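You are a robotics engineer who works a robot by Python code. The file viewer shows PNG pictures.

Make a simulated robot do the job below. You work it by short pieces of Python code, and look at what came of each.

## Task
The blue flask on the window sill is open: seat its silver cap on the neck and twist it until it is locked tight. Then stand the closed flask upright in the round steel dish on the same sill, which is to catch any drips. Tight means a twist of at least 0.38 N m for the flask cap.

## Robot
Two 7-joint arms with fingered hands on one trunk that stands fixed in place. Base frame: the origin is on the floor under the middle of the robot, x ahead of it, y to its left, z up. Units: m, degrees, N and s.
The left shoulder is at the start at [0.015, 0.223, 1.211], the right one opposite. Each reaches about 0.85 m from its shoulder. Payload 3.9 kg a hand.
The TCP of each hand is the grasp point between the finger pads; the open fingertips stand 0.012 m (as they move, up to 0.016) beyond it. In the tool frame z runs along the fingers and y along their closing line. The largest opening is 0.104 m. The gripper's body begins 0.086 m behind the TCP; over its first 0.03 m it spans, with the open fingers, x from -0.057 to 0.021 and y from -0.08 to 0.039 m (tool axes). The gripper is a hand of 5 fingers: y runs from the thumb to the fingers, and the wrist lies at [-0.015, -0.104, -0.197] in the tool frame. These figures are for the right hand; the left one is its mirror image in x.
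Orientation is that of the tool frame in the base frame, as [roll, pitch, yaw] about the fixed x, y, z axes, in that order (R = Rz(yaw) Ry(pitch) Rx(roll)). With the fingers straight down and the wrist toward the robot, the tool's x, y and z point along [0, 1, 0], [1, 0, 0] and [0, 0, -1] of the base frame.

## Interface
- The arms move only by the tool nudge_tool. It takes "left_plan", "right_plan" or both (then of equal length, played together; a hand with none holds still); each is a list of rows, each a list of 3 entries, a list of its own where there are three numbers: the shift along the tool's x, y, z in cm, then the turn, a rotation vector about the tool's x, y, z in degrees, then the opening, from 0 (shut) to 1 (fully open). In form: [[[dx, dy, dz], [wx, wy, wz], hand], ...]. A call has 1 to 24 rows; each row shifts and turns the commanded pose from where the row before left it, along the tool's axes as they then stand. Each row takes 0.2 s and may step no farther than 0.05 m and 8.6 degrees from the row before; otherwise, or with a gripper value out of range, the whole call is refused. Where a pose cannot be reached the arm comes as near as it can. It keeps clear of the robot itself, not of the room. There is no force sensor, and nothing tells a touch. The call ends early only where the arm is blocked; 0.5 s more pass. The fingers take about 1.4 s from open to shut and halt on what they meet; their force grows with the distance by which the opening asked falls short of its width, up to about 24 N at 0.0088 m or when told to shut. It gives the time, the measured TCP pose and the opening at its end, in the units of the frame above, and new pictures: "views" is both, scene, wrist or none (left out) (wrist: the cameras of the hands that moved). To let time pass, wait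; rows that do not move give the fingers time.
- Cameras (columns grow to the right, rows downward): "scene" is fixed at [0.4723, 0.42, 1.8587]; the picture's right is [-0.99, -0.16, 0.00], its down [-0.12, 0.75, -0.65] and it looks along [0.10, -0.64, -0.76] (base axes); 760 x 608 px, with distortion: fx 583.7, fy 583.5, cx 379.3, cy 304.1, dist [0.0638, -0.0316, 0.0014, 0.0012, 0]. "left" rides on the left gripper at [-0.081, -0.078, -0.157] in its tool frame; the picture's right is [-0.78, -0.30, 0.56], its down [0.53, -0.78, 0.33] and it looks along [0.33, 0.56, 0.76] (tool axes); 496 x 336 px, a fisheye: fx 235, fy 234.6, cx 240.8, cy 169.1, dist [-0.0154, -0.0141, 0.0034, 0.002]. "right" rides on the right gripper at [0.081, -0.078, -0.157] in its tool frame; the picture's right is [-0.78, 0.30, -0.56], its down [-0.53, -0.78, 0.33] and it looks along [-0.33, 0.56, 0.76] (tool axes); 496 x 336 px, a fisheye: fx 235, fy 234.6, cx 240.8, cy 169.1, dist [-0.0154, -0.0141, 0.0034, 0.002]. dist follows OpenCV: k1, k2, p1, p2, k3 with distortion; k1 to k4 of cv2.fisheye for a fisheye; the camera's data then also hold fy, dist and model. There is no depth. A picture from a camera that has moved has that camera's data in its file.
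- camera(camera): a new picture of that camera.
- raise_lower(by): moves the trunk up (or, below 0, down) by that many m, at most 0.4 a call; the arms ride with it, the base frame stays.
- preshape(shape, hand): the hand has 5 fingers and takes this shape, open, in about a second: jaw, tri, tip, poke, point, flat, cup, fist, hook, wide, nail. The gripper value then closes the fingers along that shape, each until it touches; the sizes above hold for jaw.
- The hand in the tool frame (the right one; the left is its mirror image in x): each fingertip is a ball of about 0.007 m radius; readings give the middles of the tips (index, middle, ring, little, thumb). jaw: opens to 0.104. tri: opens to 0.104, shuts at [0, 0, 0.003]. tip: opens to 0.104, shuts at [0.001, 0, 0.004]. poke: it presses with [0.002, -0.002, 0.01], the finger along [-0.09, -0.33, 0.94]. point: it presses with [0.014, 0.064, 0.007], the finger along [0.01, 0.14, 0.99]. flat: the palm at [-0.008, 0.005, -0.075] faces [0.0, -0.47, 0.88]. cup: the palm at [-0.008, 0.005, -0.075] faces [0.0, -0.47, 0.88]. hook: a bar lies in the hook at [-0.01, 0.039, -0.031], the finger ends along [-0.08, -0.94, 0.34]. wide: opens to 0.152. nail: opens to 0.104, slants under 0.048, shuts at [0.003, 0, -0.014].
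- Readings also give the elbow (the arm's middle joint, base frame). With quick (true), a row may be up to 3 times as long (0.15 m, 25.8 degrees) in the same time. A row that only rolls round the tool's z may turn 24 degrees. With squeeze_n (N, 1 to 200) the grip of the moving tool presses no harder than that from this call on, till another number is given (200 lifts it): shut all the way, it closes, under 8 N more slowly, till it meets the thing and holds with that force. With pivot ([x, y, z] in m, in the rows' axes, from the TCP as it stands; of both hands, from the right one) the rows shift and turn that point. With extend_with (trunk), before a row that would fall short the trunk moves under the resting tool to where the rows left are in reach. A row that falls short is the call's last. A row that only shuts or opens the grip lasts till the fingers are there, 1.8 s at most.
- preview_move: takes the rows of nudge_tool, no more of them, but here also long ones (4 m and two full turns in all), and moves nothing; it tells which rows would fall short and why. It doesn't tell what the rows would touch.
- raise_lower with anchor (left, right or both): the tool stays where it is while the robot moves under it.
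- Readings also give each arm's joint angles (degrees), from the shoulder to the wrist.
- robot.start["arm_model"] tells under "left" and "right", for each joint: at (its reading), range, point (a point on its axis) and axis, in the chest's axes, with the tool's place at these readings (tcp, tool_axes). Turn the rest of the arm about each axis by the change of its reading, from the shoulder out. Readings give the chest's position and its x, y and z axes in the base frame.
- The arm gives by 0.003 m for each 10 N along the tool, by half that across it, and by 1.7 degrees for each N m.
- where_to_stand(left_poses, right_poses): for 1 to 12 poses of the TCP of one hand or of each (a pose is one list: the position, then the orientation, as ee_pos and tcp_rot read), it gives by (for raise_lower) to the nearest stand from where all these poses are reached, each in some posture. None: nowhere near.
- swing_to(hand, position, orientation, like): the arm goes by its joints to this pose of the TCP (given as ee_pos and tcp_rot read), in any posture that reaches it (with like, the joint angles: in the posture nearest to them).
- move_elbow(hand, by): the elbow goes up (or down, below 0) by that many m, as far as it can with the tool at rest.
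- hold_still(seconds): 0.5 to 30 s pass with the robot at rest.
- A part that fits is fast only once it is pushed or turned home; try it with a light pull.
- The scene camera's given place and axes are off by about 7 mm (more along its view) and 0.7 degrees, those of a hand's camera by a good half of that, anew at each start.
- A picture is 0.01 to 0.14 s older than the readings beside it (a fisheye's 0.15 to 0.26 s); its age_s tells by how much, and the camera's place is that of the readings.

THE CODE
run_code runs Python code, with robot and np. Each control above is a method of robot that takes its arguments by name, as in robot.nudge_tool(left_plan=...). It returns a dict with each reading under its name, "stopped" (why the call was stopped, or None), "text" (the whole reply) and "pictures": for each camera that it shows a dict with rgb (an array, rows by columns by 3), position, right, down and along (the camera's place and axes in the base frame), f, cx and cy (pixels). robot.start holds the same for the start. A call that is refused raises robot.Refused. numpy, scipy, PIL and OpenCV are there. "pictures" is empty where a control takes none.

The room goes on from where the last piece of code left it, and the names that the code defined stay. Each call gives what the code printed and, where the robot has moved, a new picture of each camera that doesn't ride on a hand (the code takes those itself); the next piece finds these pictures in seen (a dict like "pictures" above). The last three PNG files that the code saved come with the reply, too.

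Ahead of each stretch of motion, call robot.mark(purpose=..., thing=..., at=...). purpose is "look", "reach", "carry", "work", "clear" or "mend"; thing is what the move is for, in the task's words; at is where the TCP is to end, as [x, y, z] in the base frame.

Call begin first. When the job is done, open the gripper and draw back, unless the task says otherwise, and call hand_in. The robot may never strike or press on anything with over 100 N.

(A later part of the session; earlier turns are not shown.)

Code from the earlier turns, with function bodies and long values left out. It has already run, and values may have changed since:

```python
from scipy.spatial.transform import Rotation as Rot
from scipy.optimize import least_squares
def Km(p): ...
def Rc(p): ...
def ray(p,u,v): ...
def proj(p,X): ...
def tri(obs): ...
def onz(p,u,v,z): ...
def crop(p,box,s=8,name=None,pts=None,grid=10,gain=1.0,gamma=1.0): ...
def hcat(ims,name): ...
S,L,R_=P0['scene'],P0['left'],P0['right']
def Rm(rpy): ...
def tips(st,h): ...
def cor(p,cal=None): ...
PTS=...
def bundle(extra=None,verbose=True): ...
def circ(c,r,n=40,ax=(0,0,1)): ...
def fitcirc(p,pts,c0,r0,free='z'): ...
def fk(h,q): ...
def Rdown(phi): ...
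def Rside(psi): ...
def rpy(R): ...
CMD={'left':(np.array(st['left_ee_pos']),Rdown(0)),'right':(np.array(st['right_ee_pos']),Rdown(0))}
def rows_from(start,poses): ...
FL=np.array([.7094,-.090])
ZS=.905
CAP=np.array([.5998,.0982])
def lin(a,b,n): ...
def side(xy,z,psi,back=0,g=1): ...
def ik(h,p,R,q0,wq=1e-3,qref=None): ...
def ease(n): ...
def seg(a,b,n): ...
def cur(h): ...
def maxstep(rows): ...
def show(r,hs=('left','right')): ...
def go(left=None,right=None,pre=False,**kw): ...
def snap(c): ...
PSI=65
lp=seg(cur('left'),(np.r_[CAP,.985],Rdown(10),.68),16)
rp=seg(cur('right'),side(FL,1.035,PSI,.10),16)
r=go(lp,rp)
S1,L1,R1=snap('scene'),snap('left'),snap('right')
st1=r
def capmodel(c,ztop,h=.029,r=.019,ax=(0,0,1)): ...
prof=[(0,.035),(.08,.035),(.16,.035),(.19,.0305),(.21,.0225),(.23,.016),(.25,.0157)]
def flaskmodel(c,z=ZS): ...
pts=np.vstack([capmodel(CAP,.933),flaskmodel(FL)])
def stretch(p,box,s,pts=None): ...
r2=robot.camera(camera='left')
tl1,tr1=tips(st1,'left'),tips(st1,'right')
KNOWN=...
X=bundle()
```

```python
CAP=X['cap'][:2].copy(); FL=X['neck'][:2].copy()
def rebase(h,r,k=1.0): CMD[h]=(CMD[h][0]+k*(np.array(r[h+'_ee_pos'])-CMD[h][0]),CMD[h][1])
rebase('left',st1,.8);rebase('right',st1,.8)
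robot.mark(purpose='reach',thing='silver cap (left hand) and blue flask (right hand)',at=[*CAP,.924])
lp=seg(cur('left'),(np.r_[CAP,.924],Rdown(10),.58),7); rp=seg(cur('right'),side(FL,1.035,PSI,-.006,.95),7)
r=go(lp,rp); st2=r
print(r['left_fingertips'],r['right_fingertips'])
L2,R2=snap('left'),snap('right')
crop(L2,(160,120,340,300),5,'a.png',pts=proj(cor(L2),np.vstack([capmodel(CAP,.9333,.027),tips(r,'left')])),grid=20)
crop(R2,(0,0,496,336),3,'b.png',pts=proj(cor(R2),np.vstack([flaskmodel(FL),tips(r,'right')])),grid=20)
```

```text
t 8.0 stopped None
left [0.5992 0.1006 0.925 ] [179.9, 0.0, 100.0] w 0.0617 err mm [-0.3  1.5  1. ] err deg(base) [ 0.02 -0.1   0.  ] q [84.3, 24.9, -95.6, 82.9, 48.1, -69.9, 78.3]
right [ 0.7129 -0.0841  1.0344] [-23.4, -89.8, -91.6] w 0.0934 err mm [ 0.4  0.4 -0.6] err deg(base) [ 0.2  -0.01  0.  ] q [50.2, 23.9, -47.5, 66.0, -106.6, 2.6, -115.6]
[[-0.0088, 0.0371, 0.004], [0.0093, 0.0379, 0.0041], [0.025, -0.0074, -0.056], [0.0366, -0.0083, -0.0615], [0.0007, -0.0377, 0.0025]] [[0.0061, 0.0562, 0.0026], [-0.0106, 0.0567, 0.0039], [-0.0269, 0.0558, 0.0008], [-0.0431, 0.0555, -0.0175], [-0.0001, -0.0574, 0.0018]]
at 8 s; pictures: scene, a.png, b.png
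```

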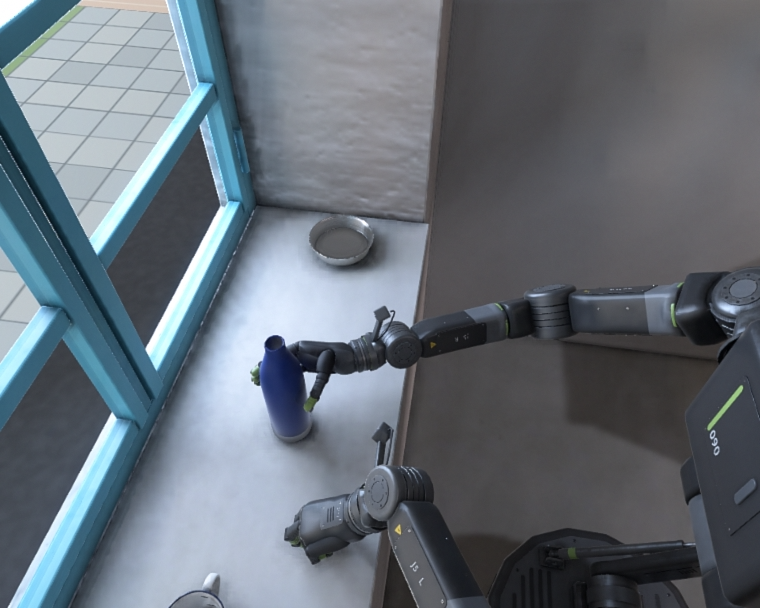

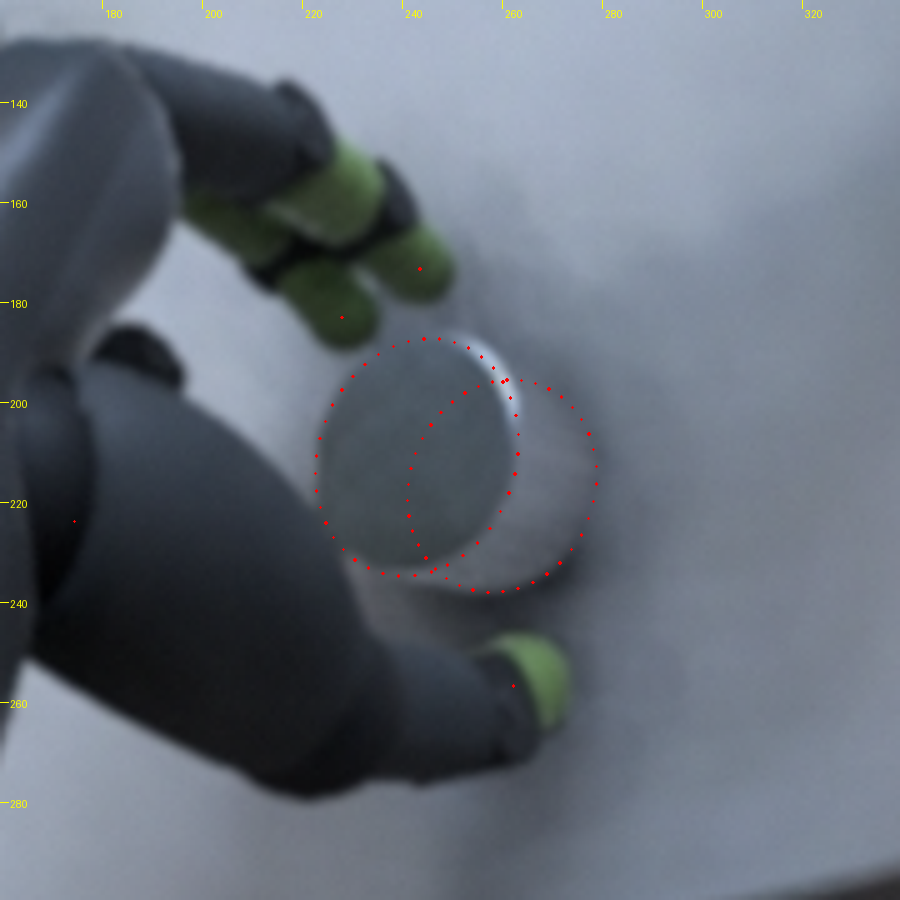

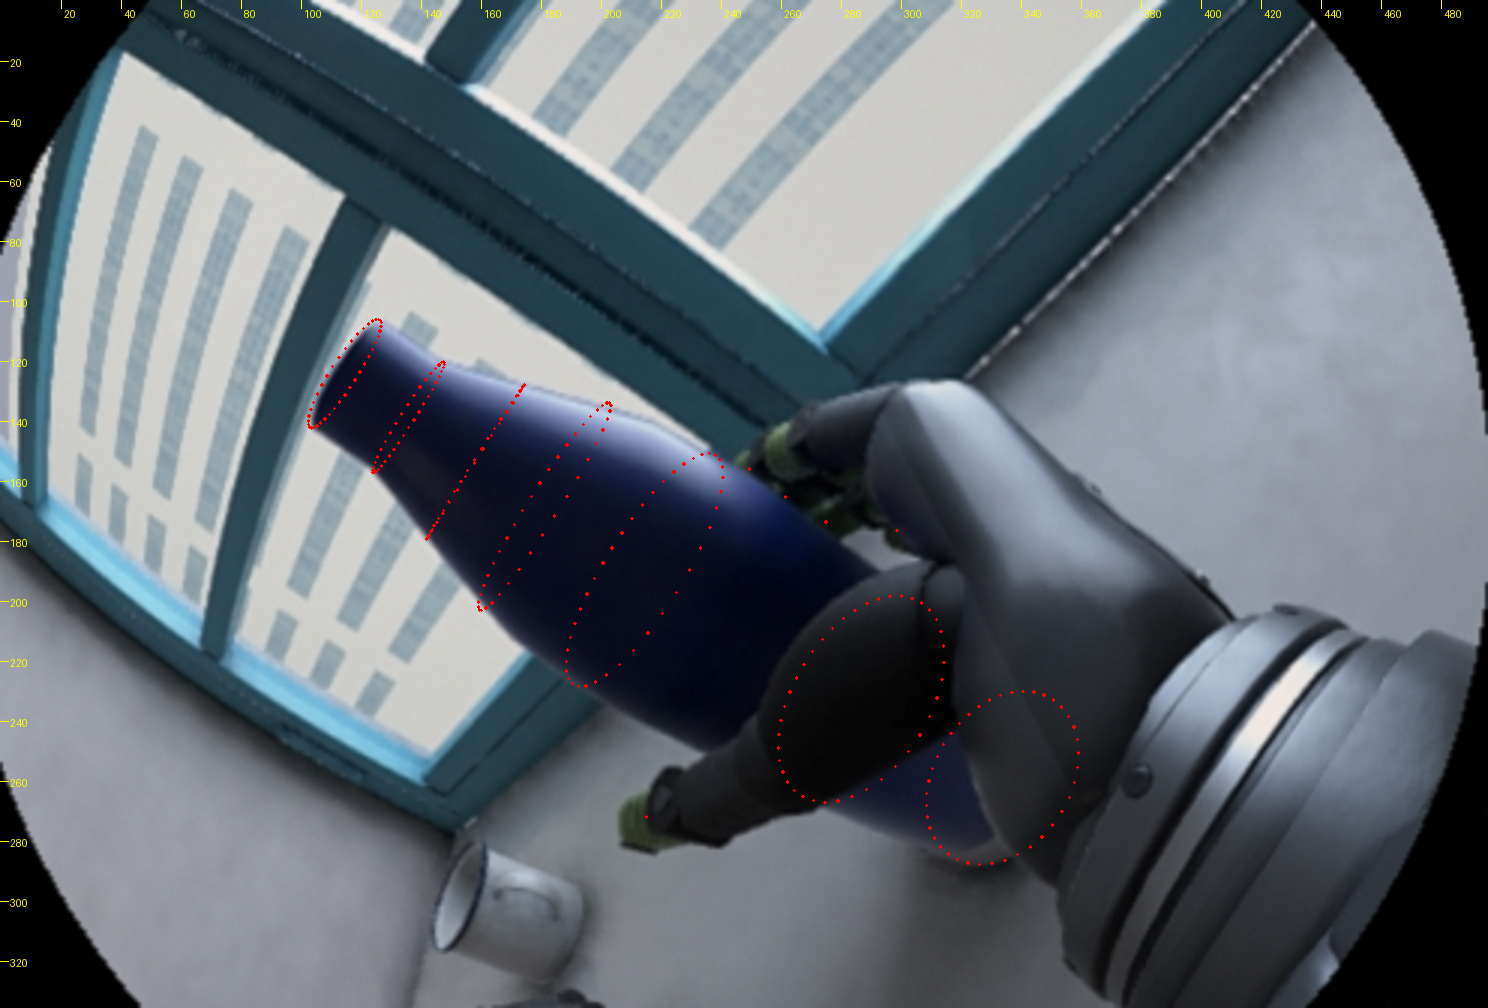

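```python
l=cur('left');rr=cur('right')
l1=(l[0]+[0,-.001,-.0005],l[1],.5)
r=go([l1,(l1[0],l1[1],0)],[(rr[0],rr[1],.8),(rr[0],rr[1],0)]); st3=r
print(r['left_fingertips'],r['right_fingertips'])
L3,R3=snap('left'),snap('right')
crop(L3,(160,120,340,300),5,'a.png',pts=proj(cor(L3),np.vstack([capmodel(CAP,.9333,.027),tips(r,'left')])),grid=20)
crop(R3,(0,0,496,336),3,'b.png',pts=proj(cor(R3),np.vstack([flaskmodel(FL),tips(r,'right')])),grid=20)
```

```text
t 10.4 stopped None
left [0.5994 0.1    0.9246] [179.8, 0.1, 100.0] w 0.0291 err mm [-0.1  1.9  1.1] err deg(base) [-0.06 -0.21  0.  ] q [84.2, 24.7, -95.6, 82.7, 48.0, -69.9, 78.3]
right [ 0.7129 -0.0838  1.0346] [35.3, -89.7, -150.2] w 0.0571 err mm [ 0.4  0.7 -0.4] err deg(base) [ 0.15 -0.26  0.1 ] q [50.6, 24.1, -48.5, 65.9, -106.1, 2.0, -115.6]
[[-0.0085, 0.0237, 0.0034], [0.0089, 0.0223, 0.0034], [0.0237, -0.0072, -0.0634], [0.0359, -0.0066, -0.0685], [-0.0002, -0.0231, 0.003]] [[0.0054, 0.0391, 0.0041], [-0.0107, 0.0382, 0.0044], [-0.0283, 0.0404, 0.0001], [-0.0431, 0.0401, -0.0122], [0.0001, -0.0377, 0.0027]]
at 10 s; pictures: scene, a.png, b.png
```

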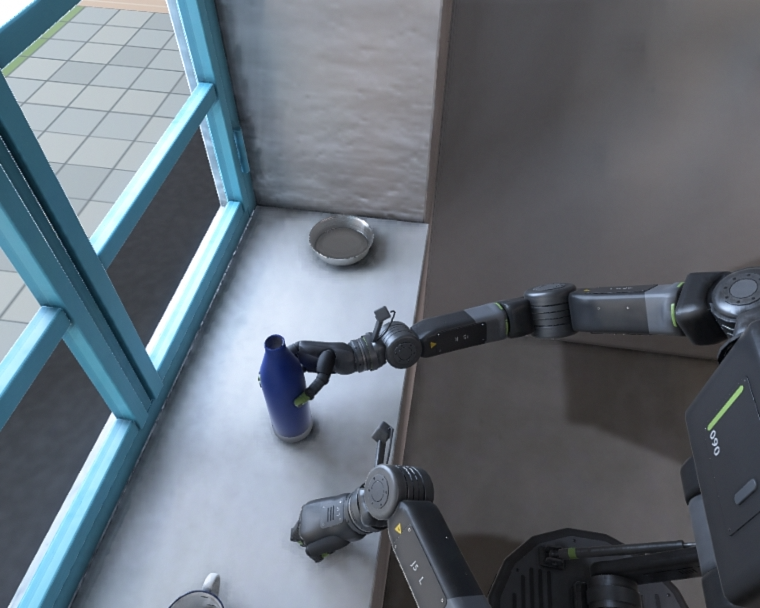

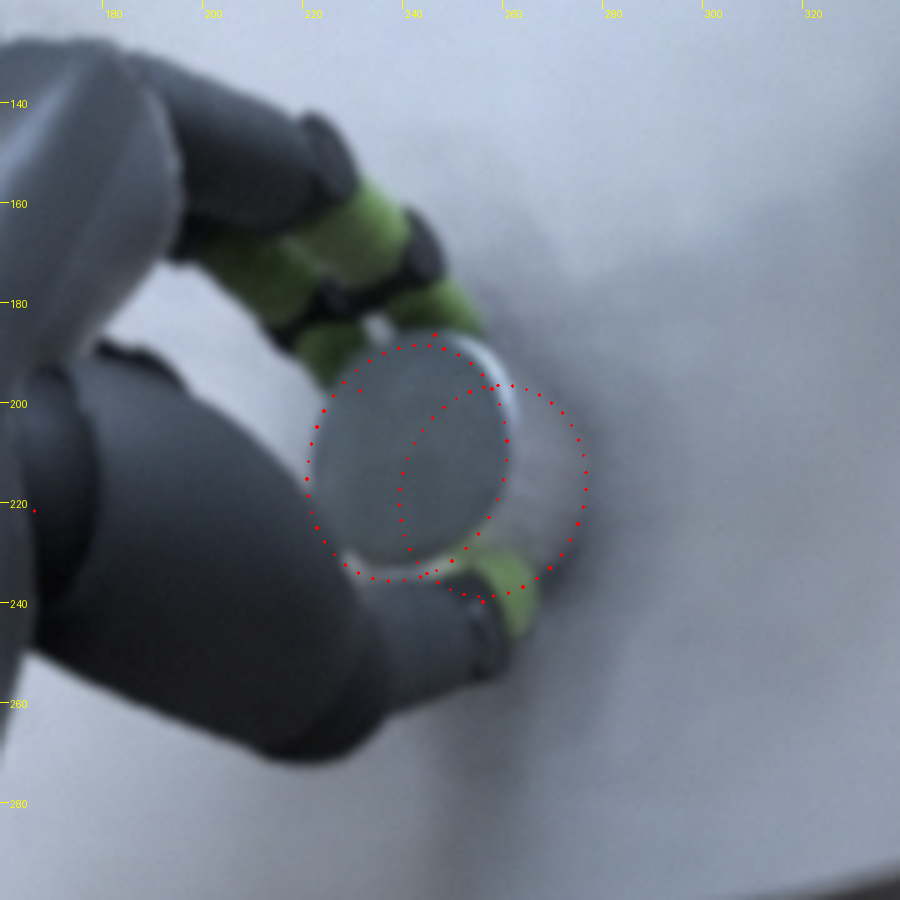

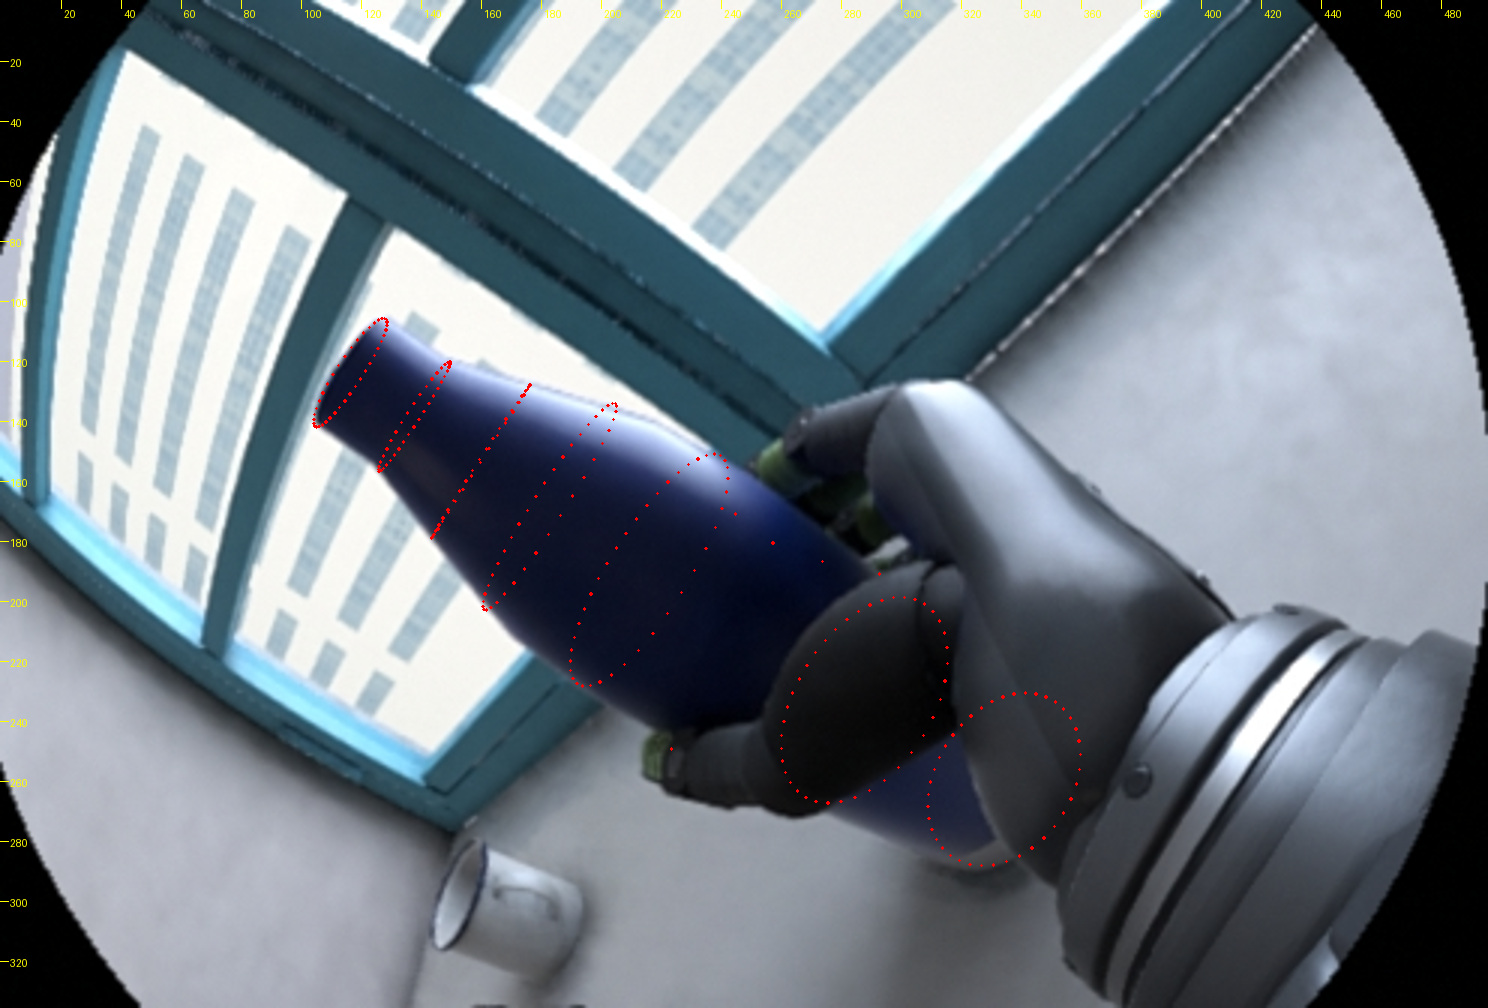

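```python
def sm(t): t=np.clip(t,0,1); return t*t*(3-2*t)
WK=np.array([.575,.075]); PSW=85; PHI0=85
l0=cur('left'); r0=cur('right'); N=19
lp=[];rp=[]
for i in range(1,N+1):
    z=l0[0][2]+(1.205-l0[0][2])*sm(i/11); s=sm((i-3)/15)
    lp.append((np.r_[l0[0][:2]+(WK-l0[0][:2])*s,z],Rdown(10+(PHI0-10)*s),0))
    s=sm((i-3)/14); z=1.035+.013*(sm(i/4)-sm((i-15)/4))
    rp.append(side(FL+(WK-FL)*s,z,PSI+(PSW-PSI)*s,-.006,0))
go(lp,rp,pre=True)
print([round(float(np.linalg.norm(a[0][:2]-b[0][:2])),3) for a,b in zip(lp,rp)]); print([round(a[0][2],3) for a in lp])
tw=[lp[8],lp[12],lp[-1]]+[(np.r_[WK,1.155],Rdown(f),0) for f in list(range(PHI0,-96,-15))+[-100,-105,-110,-115]]
go(tw,pre=True); print([f for f in list(range(PHI0,-96,-15))+[-100,-105,-110,-115]])
q=np.array(st3['left_joint angles'])
for p,R,g in tw:
    q,e,pts=ik('left',p,R,q,.02); print(p.round(3),q.round(0),round(e,1),pts[3].round(2),pts[5].round(2))
```

```text
{'left_plan': (np.float64(3.83), np.float64(7.49)), 'right_plan': (np.float64(2.29), np.float64(2.13))}
['every row is in reach']
[0.215, 0.215, 0.215, 0.212, 0.203, 0.189, 0.171, 0.151, 0.129, 0.105, 0.082, 0.06, 0.039, 0.022, 0.008, 0.003, 0.006, 0.006, 0.006]
[np.float64(0.93), np.float64(0.948), np.float64(0.975), np.float64(1.008), np.float64(1.045), np.float64(1.083), np.float64(1.12), np.float64(1.154), np.float64(1.18), np.float64(1.198), np.float64(1.205), np.float64(1.205), np.float64(1.205), np.float64(1.205), np.float64(1.205), np.float64(1.205), np.float64(1.205), np.float64(1.205), np.float64(1.205)]
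{'left_plan': (np.float64(25.72), np.float64(29.16))}
['every row is in reach']
[85, 70, 55, 40, 25, 10, -5, -20, -35, -50, -65, -80, -95, -100, -105, -110, -115]
[0.591 0.09  1.18 ] [ 107.   13.  -85.   69.   64. -103.   85.] 0.0 [0.33 0.28 1.3 ] [0.5  0.04 1.38]
[0.581 0.081 1.205] [ 113.    0.  -93.   48.   71. -115.  103.] 0.0 [0.32 0.2  1.33] [ 0.52 -0.01  1.4 ]
[0.575 0.075 1.205] [ 118.  -13. -120.   27.   99. -115.  110.] 0.0 [0.3  0.13 1.34] [ 0.55 -0.03  1.4 ]
[0.575 0.075 1.155] [ 116.   -9. -120.   38.   99. -111.  119.] 0.0 [0.31 0.16 1.34] [ 0.55 -0.03  1.35]
[0.575 0.075 1.155] [ 119.   -2. -118.   53.   97. -103.  114.] 0.0 [0.31 0.19 1.36] [ 0.53 -0.02  1.35]
[0.575 0.075 1.155] [ 122.    3. -117.   64.   93.  -95.  107.] 0.0 [0.3  0.22 1.37] [ 0.5  -0.    1.35]
[0.575 0.075 1.155] [ 123.    9. -115.   73.   89.  -87.   98.] 0.0 [0.3  0.25 1.38] [0.49 0.02 1.35]
[0.575 0.075 1.155] [ 123.   14. -114.   79.   87.  -79.   87.] 0.0 [0.29 0.29 1.38] [0.47 0.04 1.35]
[0.575 0.075 1.155] [ 123.   19. -112.   83.   85.  -72.   74.] 0.0 [0.29 0.31 1.37] [0.47 0.07 1.35]
[0.575 0.075 1.155] [ 121.   24. -109.   84.   87.  -65.   58.] 0.0 [0.29 0.34 1.36] [0.47 0.1  1.35]
[0.575 0.075 1.155] [ 118.   27. -105.   83.   91.  -60.   39.] 0.0 [0.29 0.36 1.34] [0.48 0.12 1.35]
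[0.575 0.075 1.155] [ 114.   29. -100.   80.   99.  -59.   17.] 0.0 [0.29 0.36 1.32] [0.5  0.15 1.35]
[0.575 0.075 1.155] [109.  29. -94.  74. 107. -62.  -5.] 0.0 [0.3  0.36 1.3 ] [0.52 0.16 1.35]
[0.575 0.075 1.155] [105.  27. -88.  66. 114. -69. -26.] 0.0 [0.31 0.35 1.28] [0.54 0.18 1.35]
[0.575 0.075 1.155] [103.  22. -84.  56. 119. -78. -45.] 0.0 [0.32 0.33 1.28] [0.57 0.18 1.35]
[0.575 0.075 1.155] [102.  16. -82.  42. 123. -90. -64.] 0.0 [0.33 0.29 1.27] [0.6  0.18 1.35]
[0.575 0.075 1.155] [102.  13. -81.  36. 123. -94. -70.] 0.0 [0.33 0.28 1.27] [0.61 0.18 1.35]
[0.575 0.075 1.155] [102.   9. -81.  29. 124. -99. -77.] 0.0 [0.33 0.25 1.28] [0.62 0.17 1.35]
[0.575 0.075 1.155] [ 103.    4.  -82.   18.  123. -104.  -85.] 0.0 [0.34 0.22 1.28] [0.62 0.17 1.35]
[0.575 0.075 1.155] [ 104.   -2.  -82.    7.  123. -109.  -94.] 3.4 [0.33 0.19 1.28] [0.63 0.16 1.35]
at 10 s; pictures: scene
```

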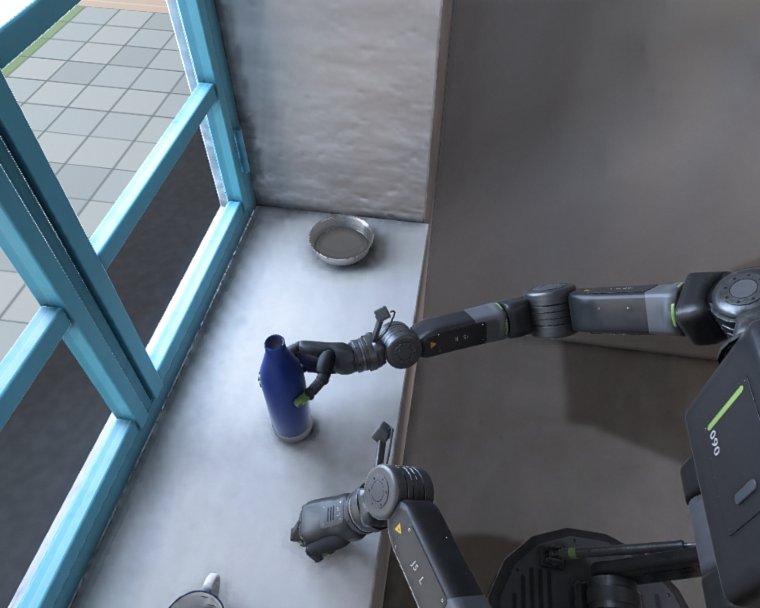

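```python
PHI0=75
lp=[];rp=[]
for i in range(1,N+1):
    z=l0[0][2]+(1.2-l0[0][2])*sm(i/11); s=sm((i-3)/15)
    lp.append((np.r_[l0[0][:2]+(WK-l0[0][:2])*s,z],Rdown(10+(PHI0-10)*s),0))
    s=sm((i-3)/14); z=1.035+.012*(sm(i/4)-sm((i-15)/4))
    rp.append(side(FL+(WK-FL)*s,z,PSI+(PSW-PSI)*s,-.006,0))
robot.mark(purpose='carry',thing='silver cap over the neck of the blue flask, flask brought under it',at=[*WK,1.2])
r=go(lp,rp); st4=r
print(r['left_fingertips'],r['right_fingertips'],r['chest position'])
S4,L4,R4=snap('scene'),snap('left'),snap('right')
def pose(r,h): return np.array(r[h+'_ee_pos']),Rm(r[h+'_tcp_rot'])
def heldcap(r,off=(0,0,-.0087),h=.027):
    p,R=pose(r,'left'); t=p+R@np.array(off); return capmodel(t[:2],t[2],h,ax=-R[:,2])
pts=np.vstack([heldcap(r),flaskmodel(WK)])
crop(L4,(160,120,400,336),4,'a.png',pts=proj(cor(L4),pts),grid=20)
crop(R4,(0,0,496,336),3,'b.png',pts=proj(cor(R4),pts),grid=20)
```

```text
t 14.4 stopped None
left [0.5755 0.0768 1.2009] [-179.8, 0.0, 165.1] w 0.029 err mm [0.5 1.8 0.9] err deg(base) [-0.19  0.05  0.1 ] q [115.3, -3.8, -101.6, 42.9, 81.3, -115.8, 110.4]
right [0.5748 0.0808 1.0385] [98.4, -89.5, 166.7] w 0.0546 err mm [-0.7 -0.2  3.5] err deg(base) [-0.12 -0.49  0.1 ] q [39.5, 15.8, -45.1, 85.5, -119.2, 14.1, -113.0]
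[[-0.0085, 0.0237, 0.0034], [0.0089, 0.0223, 0.0034], [0.0249, -0.0039, -0.0656], [0.0365, -0.005, -0.0711], [0.0013, -0.0229, 0.003]] [[0.0065, 0.0385, 0.0041], [-0.0105, 0.0376, 0.0043], [-0.0275, 0.0392, 0.0005], [-0.0429, 0.0393, -0.0114], [0.0009, -0.038, 0.0024]] [-0.0212, 0.0008, 1.2128]
at 14 s; pictures: scene, a.png, b.png
```

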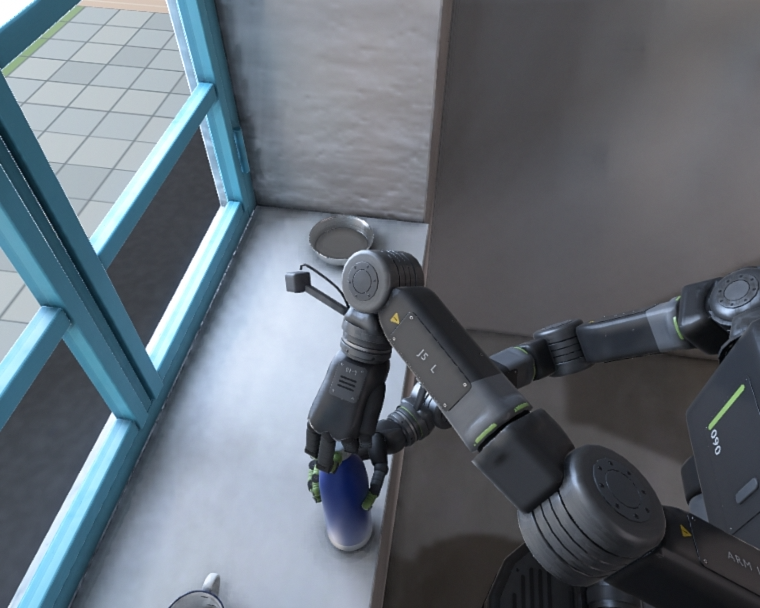

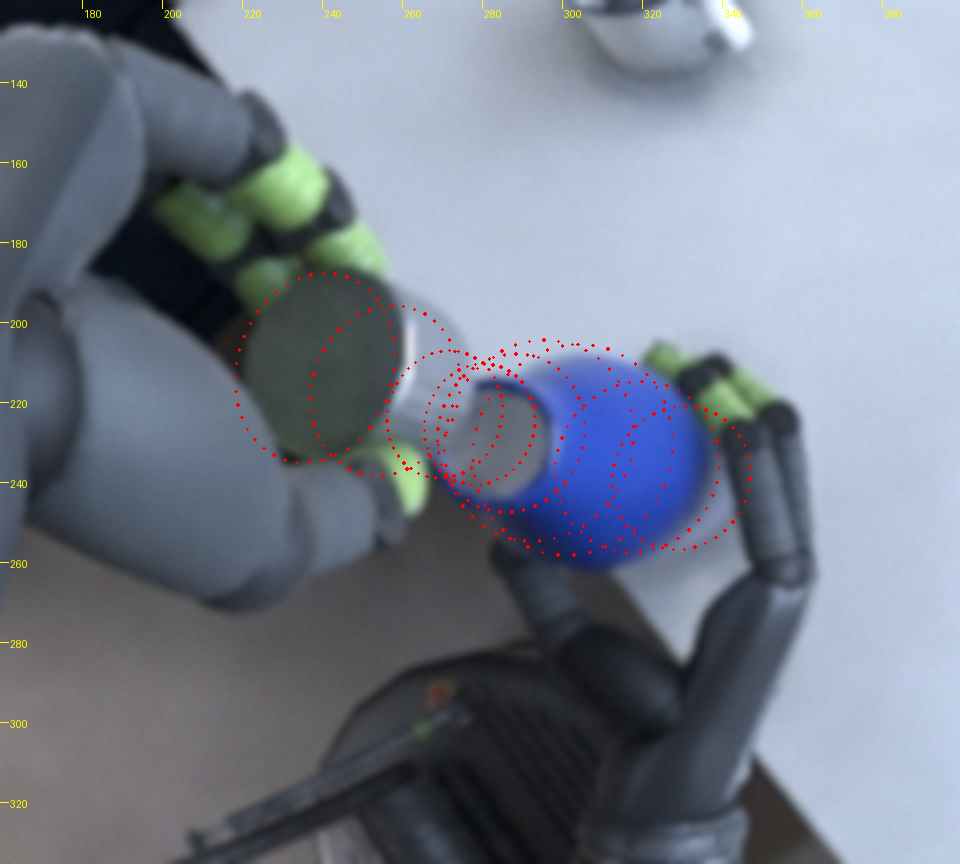

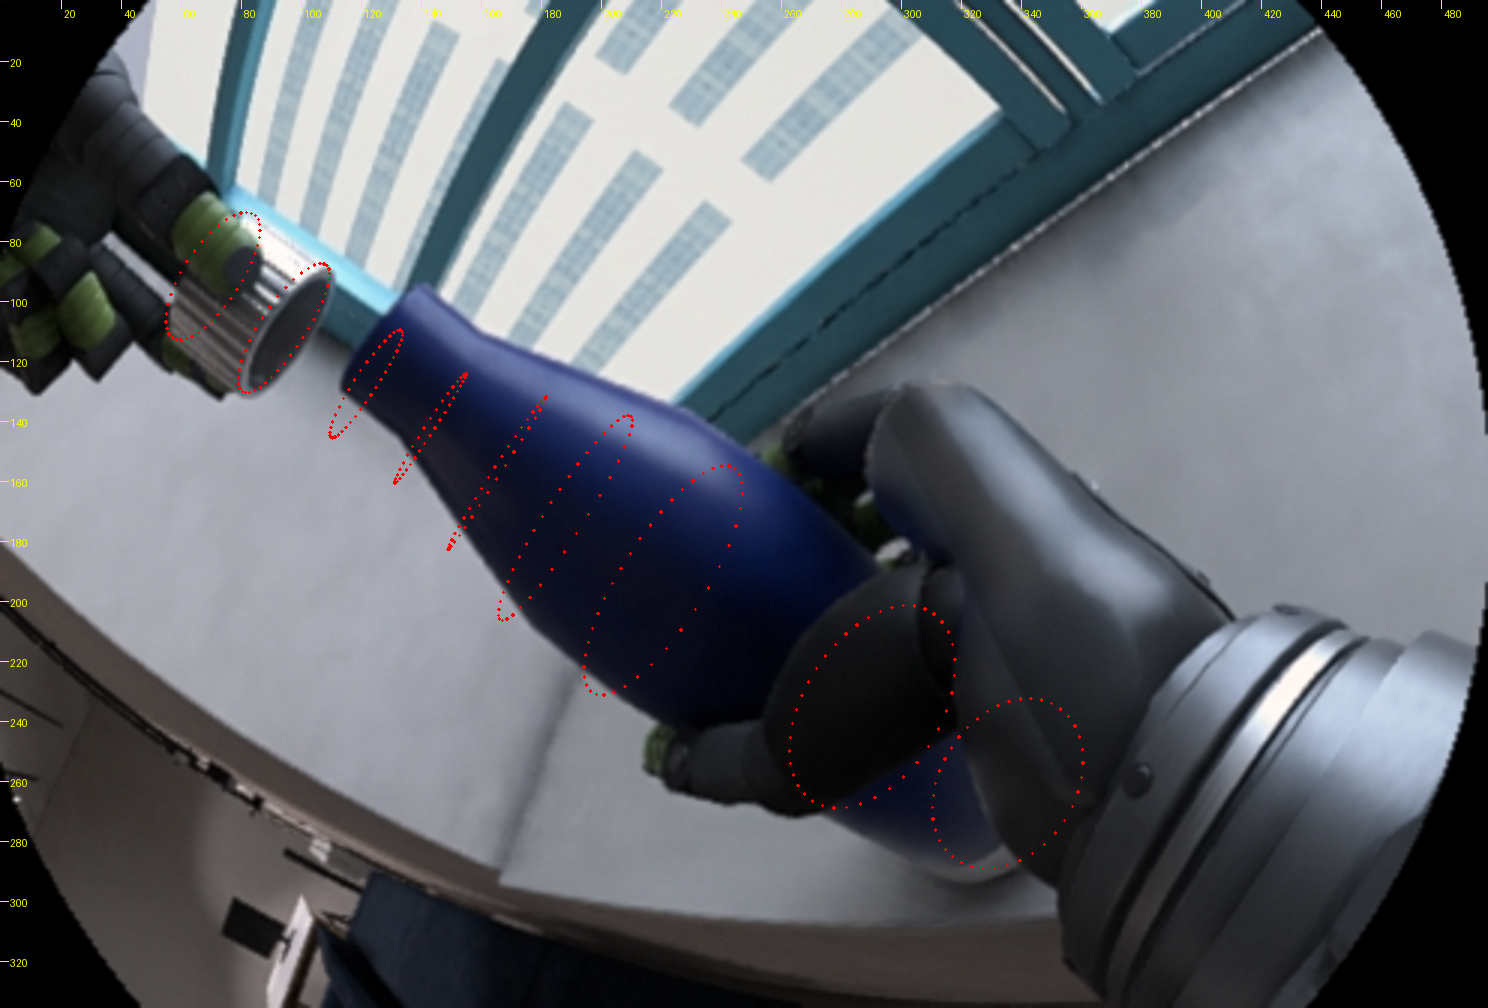

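```python
hcat([crop(L4,(250,190,360,270),8),crop(S4,(300,430,395,565),6)],'a.png')
hcat([crop(R4,(45,60,175,160),8),crop(R4,(260,250,350,310),7,gamma=.7)],'b.png')
print(tri([(cor(L4),281,229),(cor(R4),127,111.5)]))
```

```text
(array([0.5802, 0.062 , 1.1569]), [0.0001, 0.0001])
at 14 s; pictures: a.png, b.png
```

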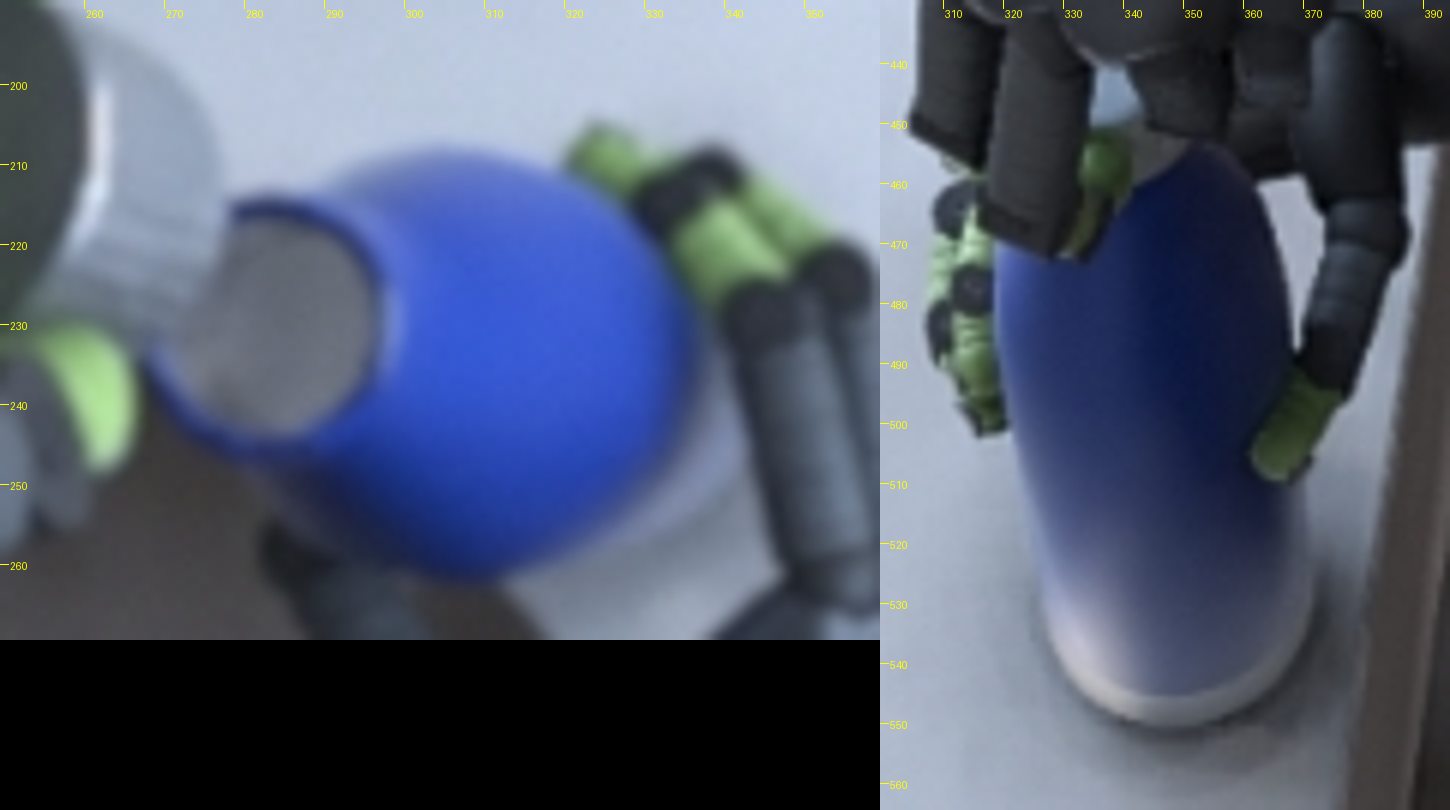

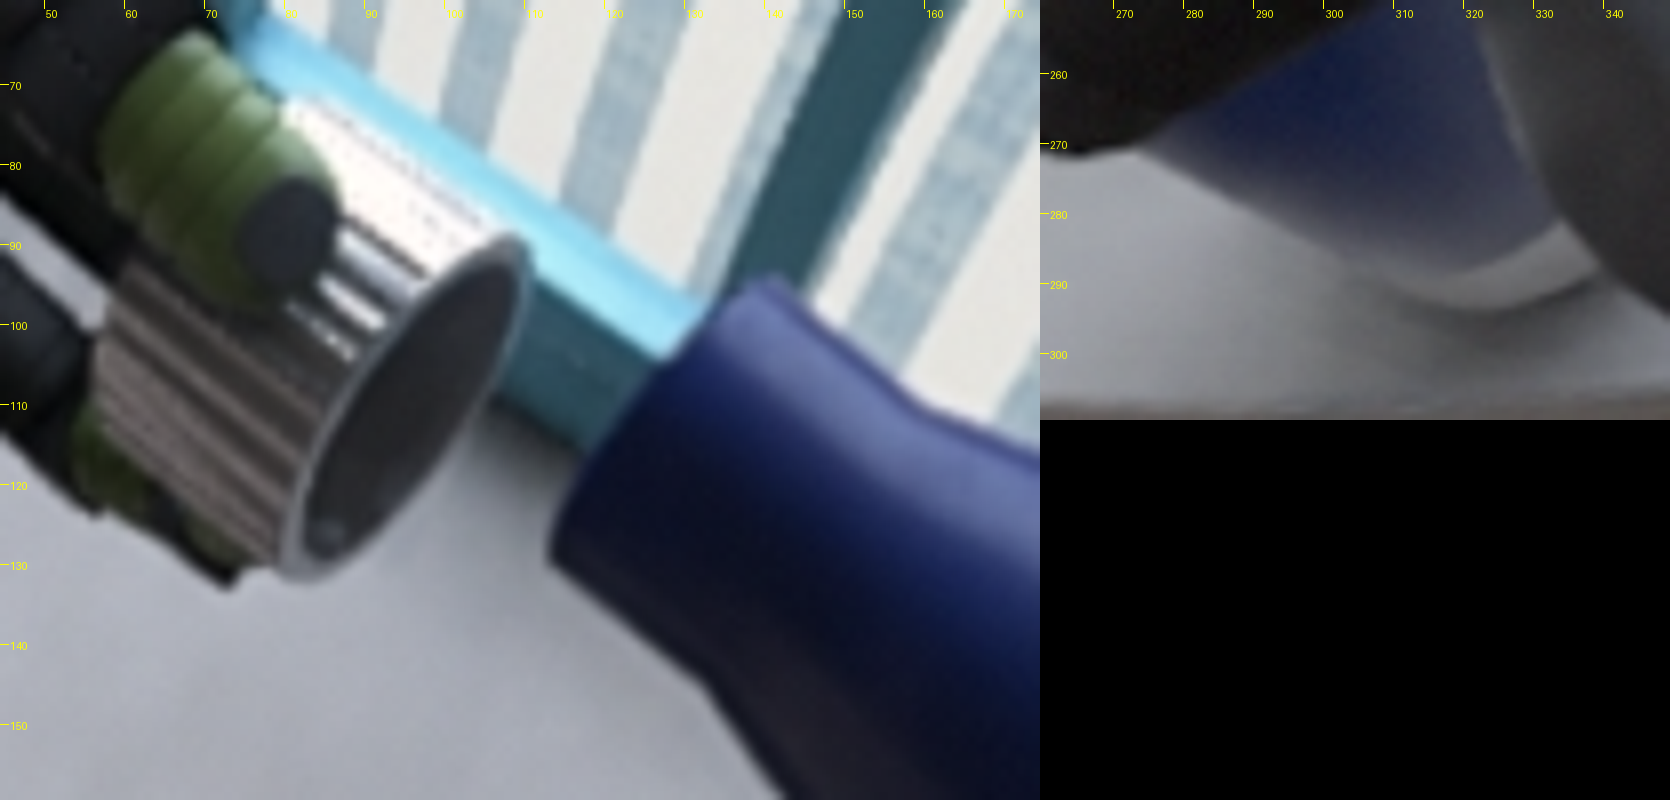

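```python
PH=np.array([0,.172,.180,.228,.25]);PR=np.array([.035,.035,.0338,.0157,.0157])
def sdf_rev(Xs,base,ax,PH=PH,PR=PR):
    d=Xs-base; h=d@ax; rr=np.linalg.norm(d-np.outer(h,ax),axis=1)
    poly=np.array([(0,PH[0])]+list(zip(PR,PH))+[(0,PH[-1])]); P=np.c_[rr,h]; best=np.full(len(h),9.)
    for a,b in zip(poly[:-1],poly[1:]):
        t=np.clip((P-a)@(b-a)/((b-a)@(b-a)),0,1); best=np.minimum(best,np.linalg.norm(P-a-np.outer(t,b-a),axis=1))
    inside=(h>PH[0])&(h<PH[-1])&(rr<np.interp(h,PH,PR)); return np.where(inside,-best,best)
def raysd(p,u,v,base,ax,PH=PH,PR=PR):
    o,d=ray(p,u,v); t0=(base+ax*PH[-1]/2-o)@d; t=t0+np.linspace(-.16,.16,641); s=sdf_rev(o+np.outer(t,d),base,ax,PH,PR)
    i=s.argmin(); t=t[i]+np.linspace(-.0006,.0006,25); return sdf_rev(o+np.outer(t,d),base,ax,PH,PR).min()
def axv(a,b): v=np.array([np.tan(np.radians(a)),np.tan(np.radians(b)),1]); return v/np.linalg.norm(v)
def fitflask(sil,top,x0):
    def f(x):
        ax=axv(x[3],x[4]); base=x[:3]/1000-ax*.25; r=[]
        for p,pts in sil:
            pc=cor(p); r+=[raysd(pc,u,v,base,ax)*1000*(.6 if p['name']=='scene' else 1) for u,v in pts]
        for p,uv in top: r+=list(proj(cor(p),x[:3]/1000)[0]-uv)
        return r
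    s=least_squares(f,x0,diff_step=None,x_scale=1,loss='soft_l1'); x=s.x; ax=axv(x[3],x[4])
    print('top',x[:3].round(1),'tilt toward +x,+y',x[3:].round(2),'base',(x[:3]-ax*250).round(1),'res',s.fun.round(1)); return x[:3]/1000,ax
def flaskpts(top,ax): return np.vstack([circ(top-ax*(.25-h),r,ax=ax) for h,r in [(0,.035),(.08,.035),(.172,.035),(.2,.0258),(.228,.0157),(.25,.0157)]])
sil=[(R4,[(113,129),(122,137.5),(132,145),(141,158),(141.5,93.7),(150,101),(159,109.5),(172,115.5),(127,104),(275,271.5),(290,279),(305,287),(322,293.5),(334,290.5),(190,221),(210,235),(250,152),(280,179)]),
(L4,[(306,208),(320,211.5),(295,210.5),(307,261.7),(295,258),(285,252)]),
(S4,[(319,483),(322,505),(326,528),(330,542),(338,548.5),(348,550.5),(360,547),(369,538),(371,525),(366,475)])]
top4,ax4=fitflask(sil,[(L4,(283,230.3))],[580,62,1157,2,-6])
pts=np.vstack([flaskpts(top4,ax4)])
hcat([crop(L4,(250,190,360,270),8,pts=proj(cor(L4),pts)),crop(S4,(300,430,395,565),6,pts=proj(cor(S4),pts))],'a.png')
crop(R4,(40,50,370,320),4,'b.png',pts=proj(cor(R4),pts))
```

```text
top [ 579.5   61.3 1156.8] tilt toward +x,+y [ 2.33 -4.33] base [569.4  80.1 907.7] res [-0.   0.5  0.2  0.8  0.4  0.3 -0.3  0.1  0.6 -0.  -0.4 -0.   0.1 -0.3  0.2  0.9 -0.8 -1.  -1.3  0.6 -2.9 -0.4 -4.2 -4.3 -0.8  0.1  0.4  0.3 -0.4 -0.7 -0.6
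  0.2  0.5 -0.7 -2.2 -0.2]
at 14 s; pictures: a.png, b.png
```

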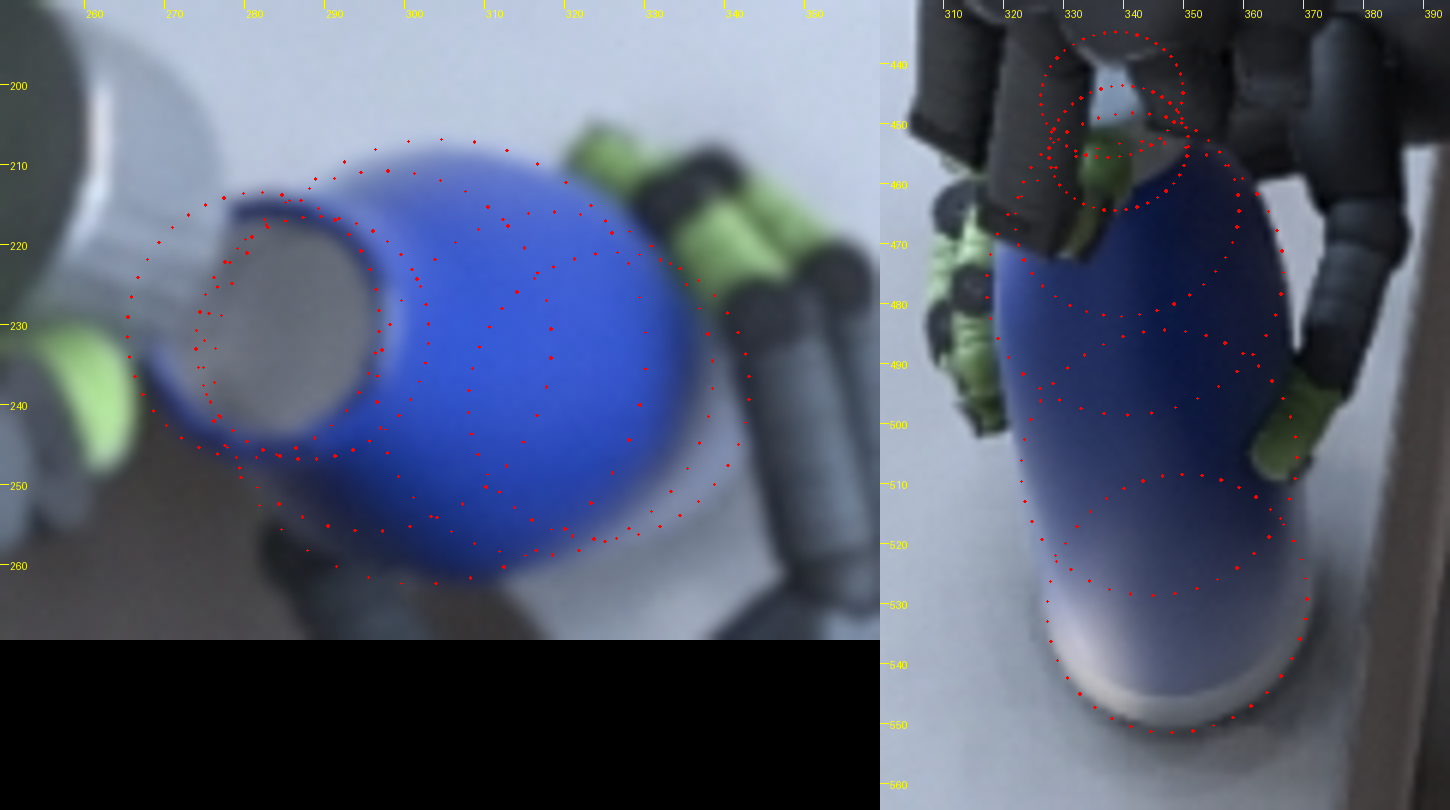

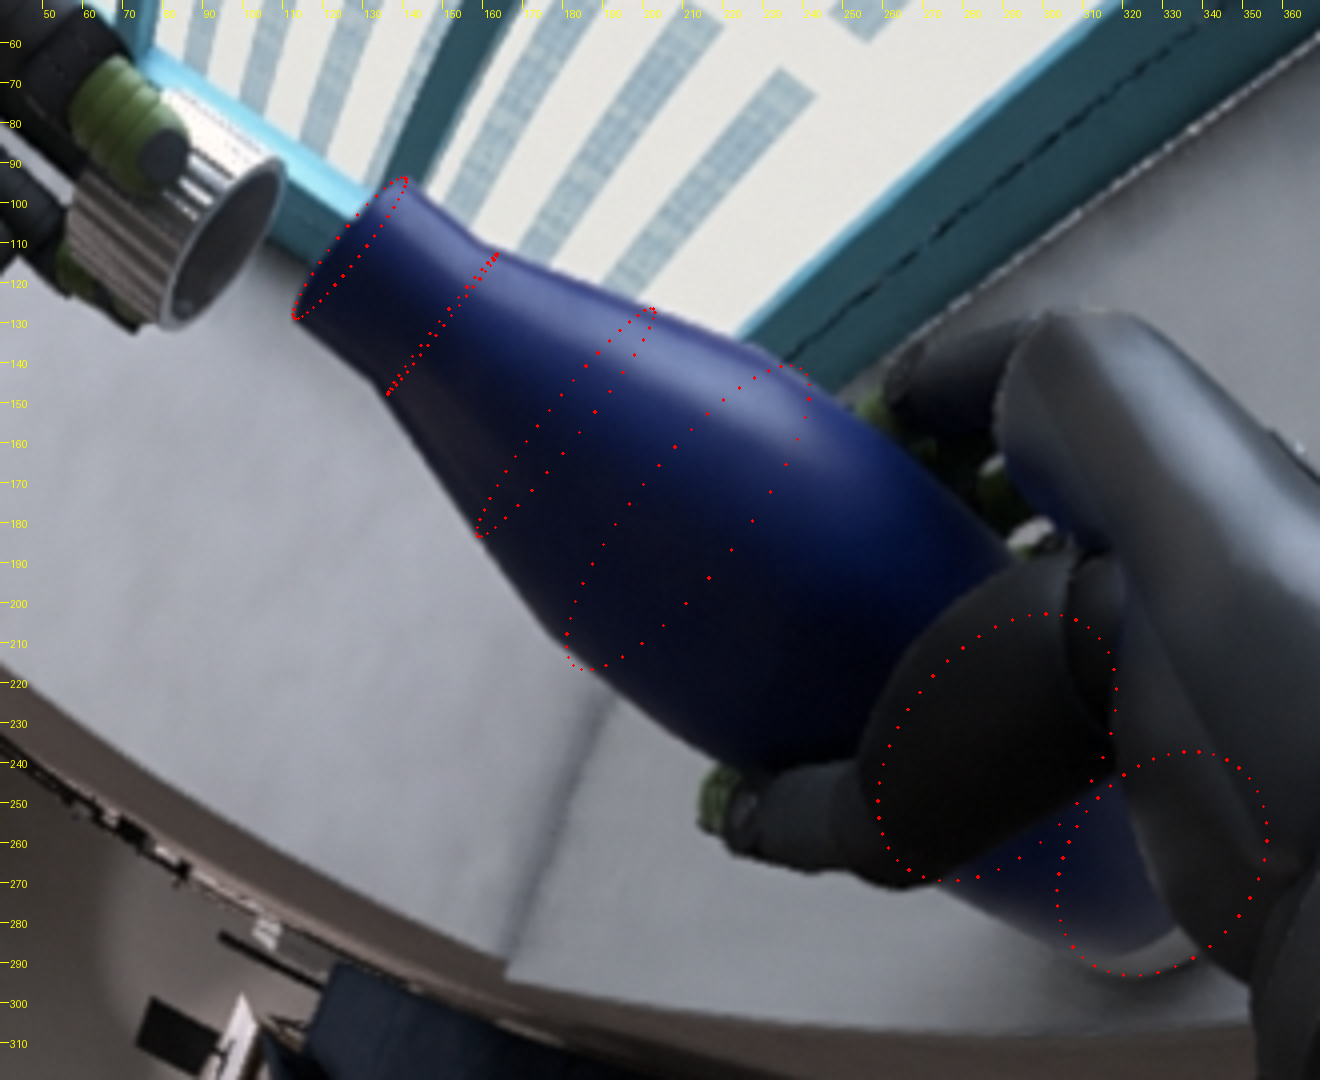

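```python
def align(a,b):
    v=np.cross(a,b); return Rot.from_rotvec(v/np.linalg.norm(v)*np.arcsin(np.linalg.norm(v))).as_matrix()
base4=top4-ax4*.25; Q=align(ax4,np.array([0,0,1.])); p,R=pose(st4,'right')
R=Rot.from_matrix([R,CMD['right'][1]]).mean().as_matrix()
basen=np.r_[base4[:2],ZS]; pn=basen+Q@(p-base4)-[0,0,.001]; Rn=Q@R
print(pn,Rn)
WK=basen[:2].copy()
rp=seg(cur('right'),(pn,Rn,0),5); lp=seg(cur('left'),(np.r_[WK-[0.0005,.0015],1.185],Rdown(PHI0),0),5)
go(lp,rp,pre=True)
robot.mark(purpose='mend',thing='blue flask: stand it upright under the cap',at=pn.tolist())
r=go(lp,rp); st5=r
print(r['left_fingertips'],r['right_fingertips'],r['chest position'])
S5,L5,R5=snap('scene'),snap('left'),snap('right')
pts=np.vstack([heldcap(r),flaskpts(np.r_[WK,1.155],np.array([0,0,1.]))])
hcat([crop(L5,(210,175,350,275),7,pts=proj(cor(L5),pts)),crop(S5,(300,430,395,565),6,pts=proj(cor(S5),pts))],'a.png')
crop(R5,(40,50,370,320),4,'b.png',pts=proj(cor(R5),pts))
```

```text
[0.5695 0.0907 1.0345] [[-0.0447  0.9951  0.0878]
 [ 0.0764 -0.0842  0.9935]
 [ 0.9961  0.0512 -0.0723]]
{'left_plan': (np.float64(0.6), np.float64(0.0)), 'right_plan': (np.float64(0.41), np.float64(1.83))}
['every row is in reach']
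t 16.6 stopped None
left [0.5682 0.08   1.1864] [-179.8, -0.1, 165.0] w 0.029 err mm [-0.7  1.4  1.4] err deg(base) [-0.17  0.15  0.  ] q [116.2, -1.1, -105.0, 49.6, 85.8, -113.9, 114.9]
right [0.5686 0.0898 1.0359] [146.1, -84.8, 119.1] w 0.0552 err mm [-0.9 -0.9  1.4] err deg(base) [-0.17  0.05  0.14] q [38.5, 14.2, -43.4, 87.0, -126.3, 18.0, -112.6]
[[-0.0085, 0.0237, 0.0034], [0.0089, 0.0223, 0.0034], [0.0249, -0.0039, -0.0656], [0.0365, -0.005, -0.0711], [0.0013, -0.0229, 0.003]] [[0.0065, 0.0385, 0.0041], [-0.0105, 0.0376, 0.0043], [-0.0267, 0.039, 0.0013], [-0.0434, 0.0379, -0.0119], [0.0009, -0.038, 0.0024]] [-0.021, 0.0006, 1.2129]
at 17 s; pictures: scene, a.png, b.png
```

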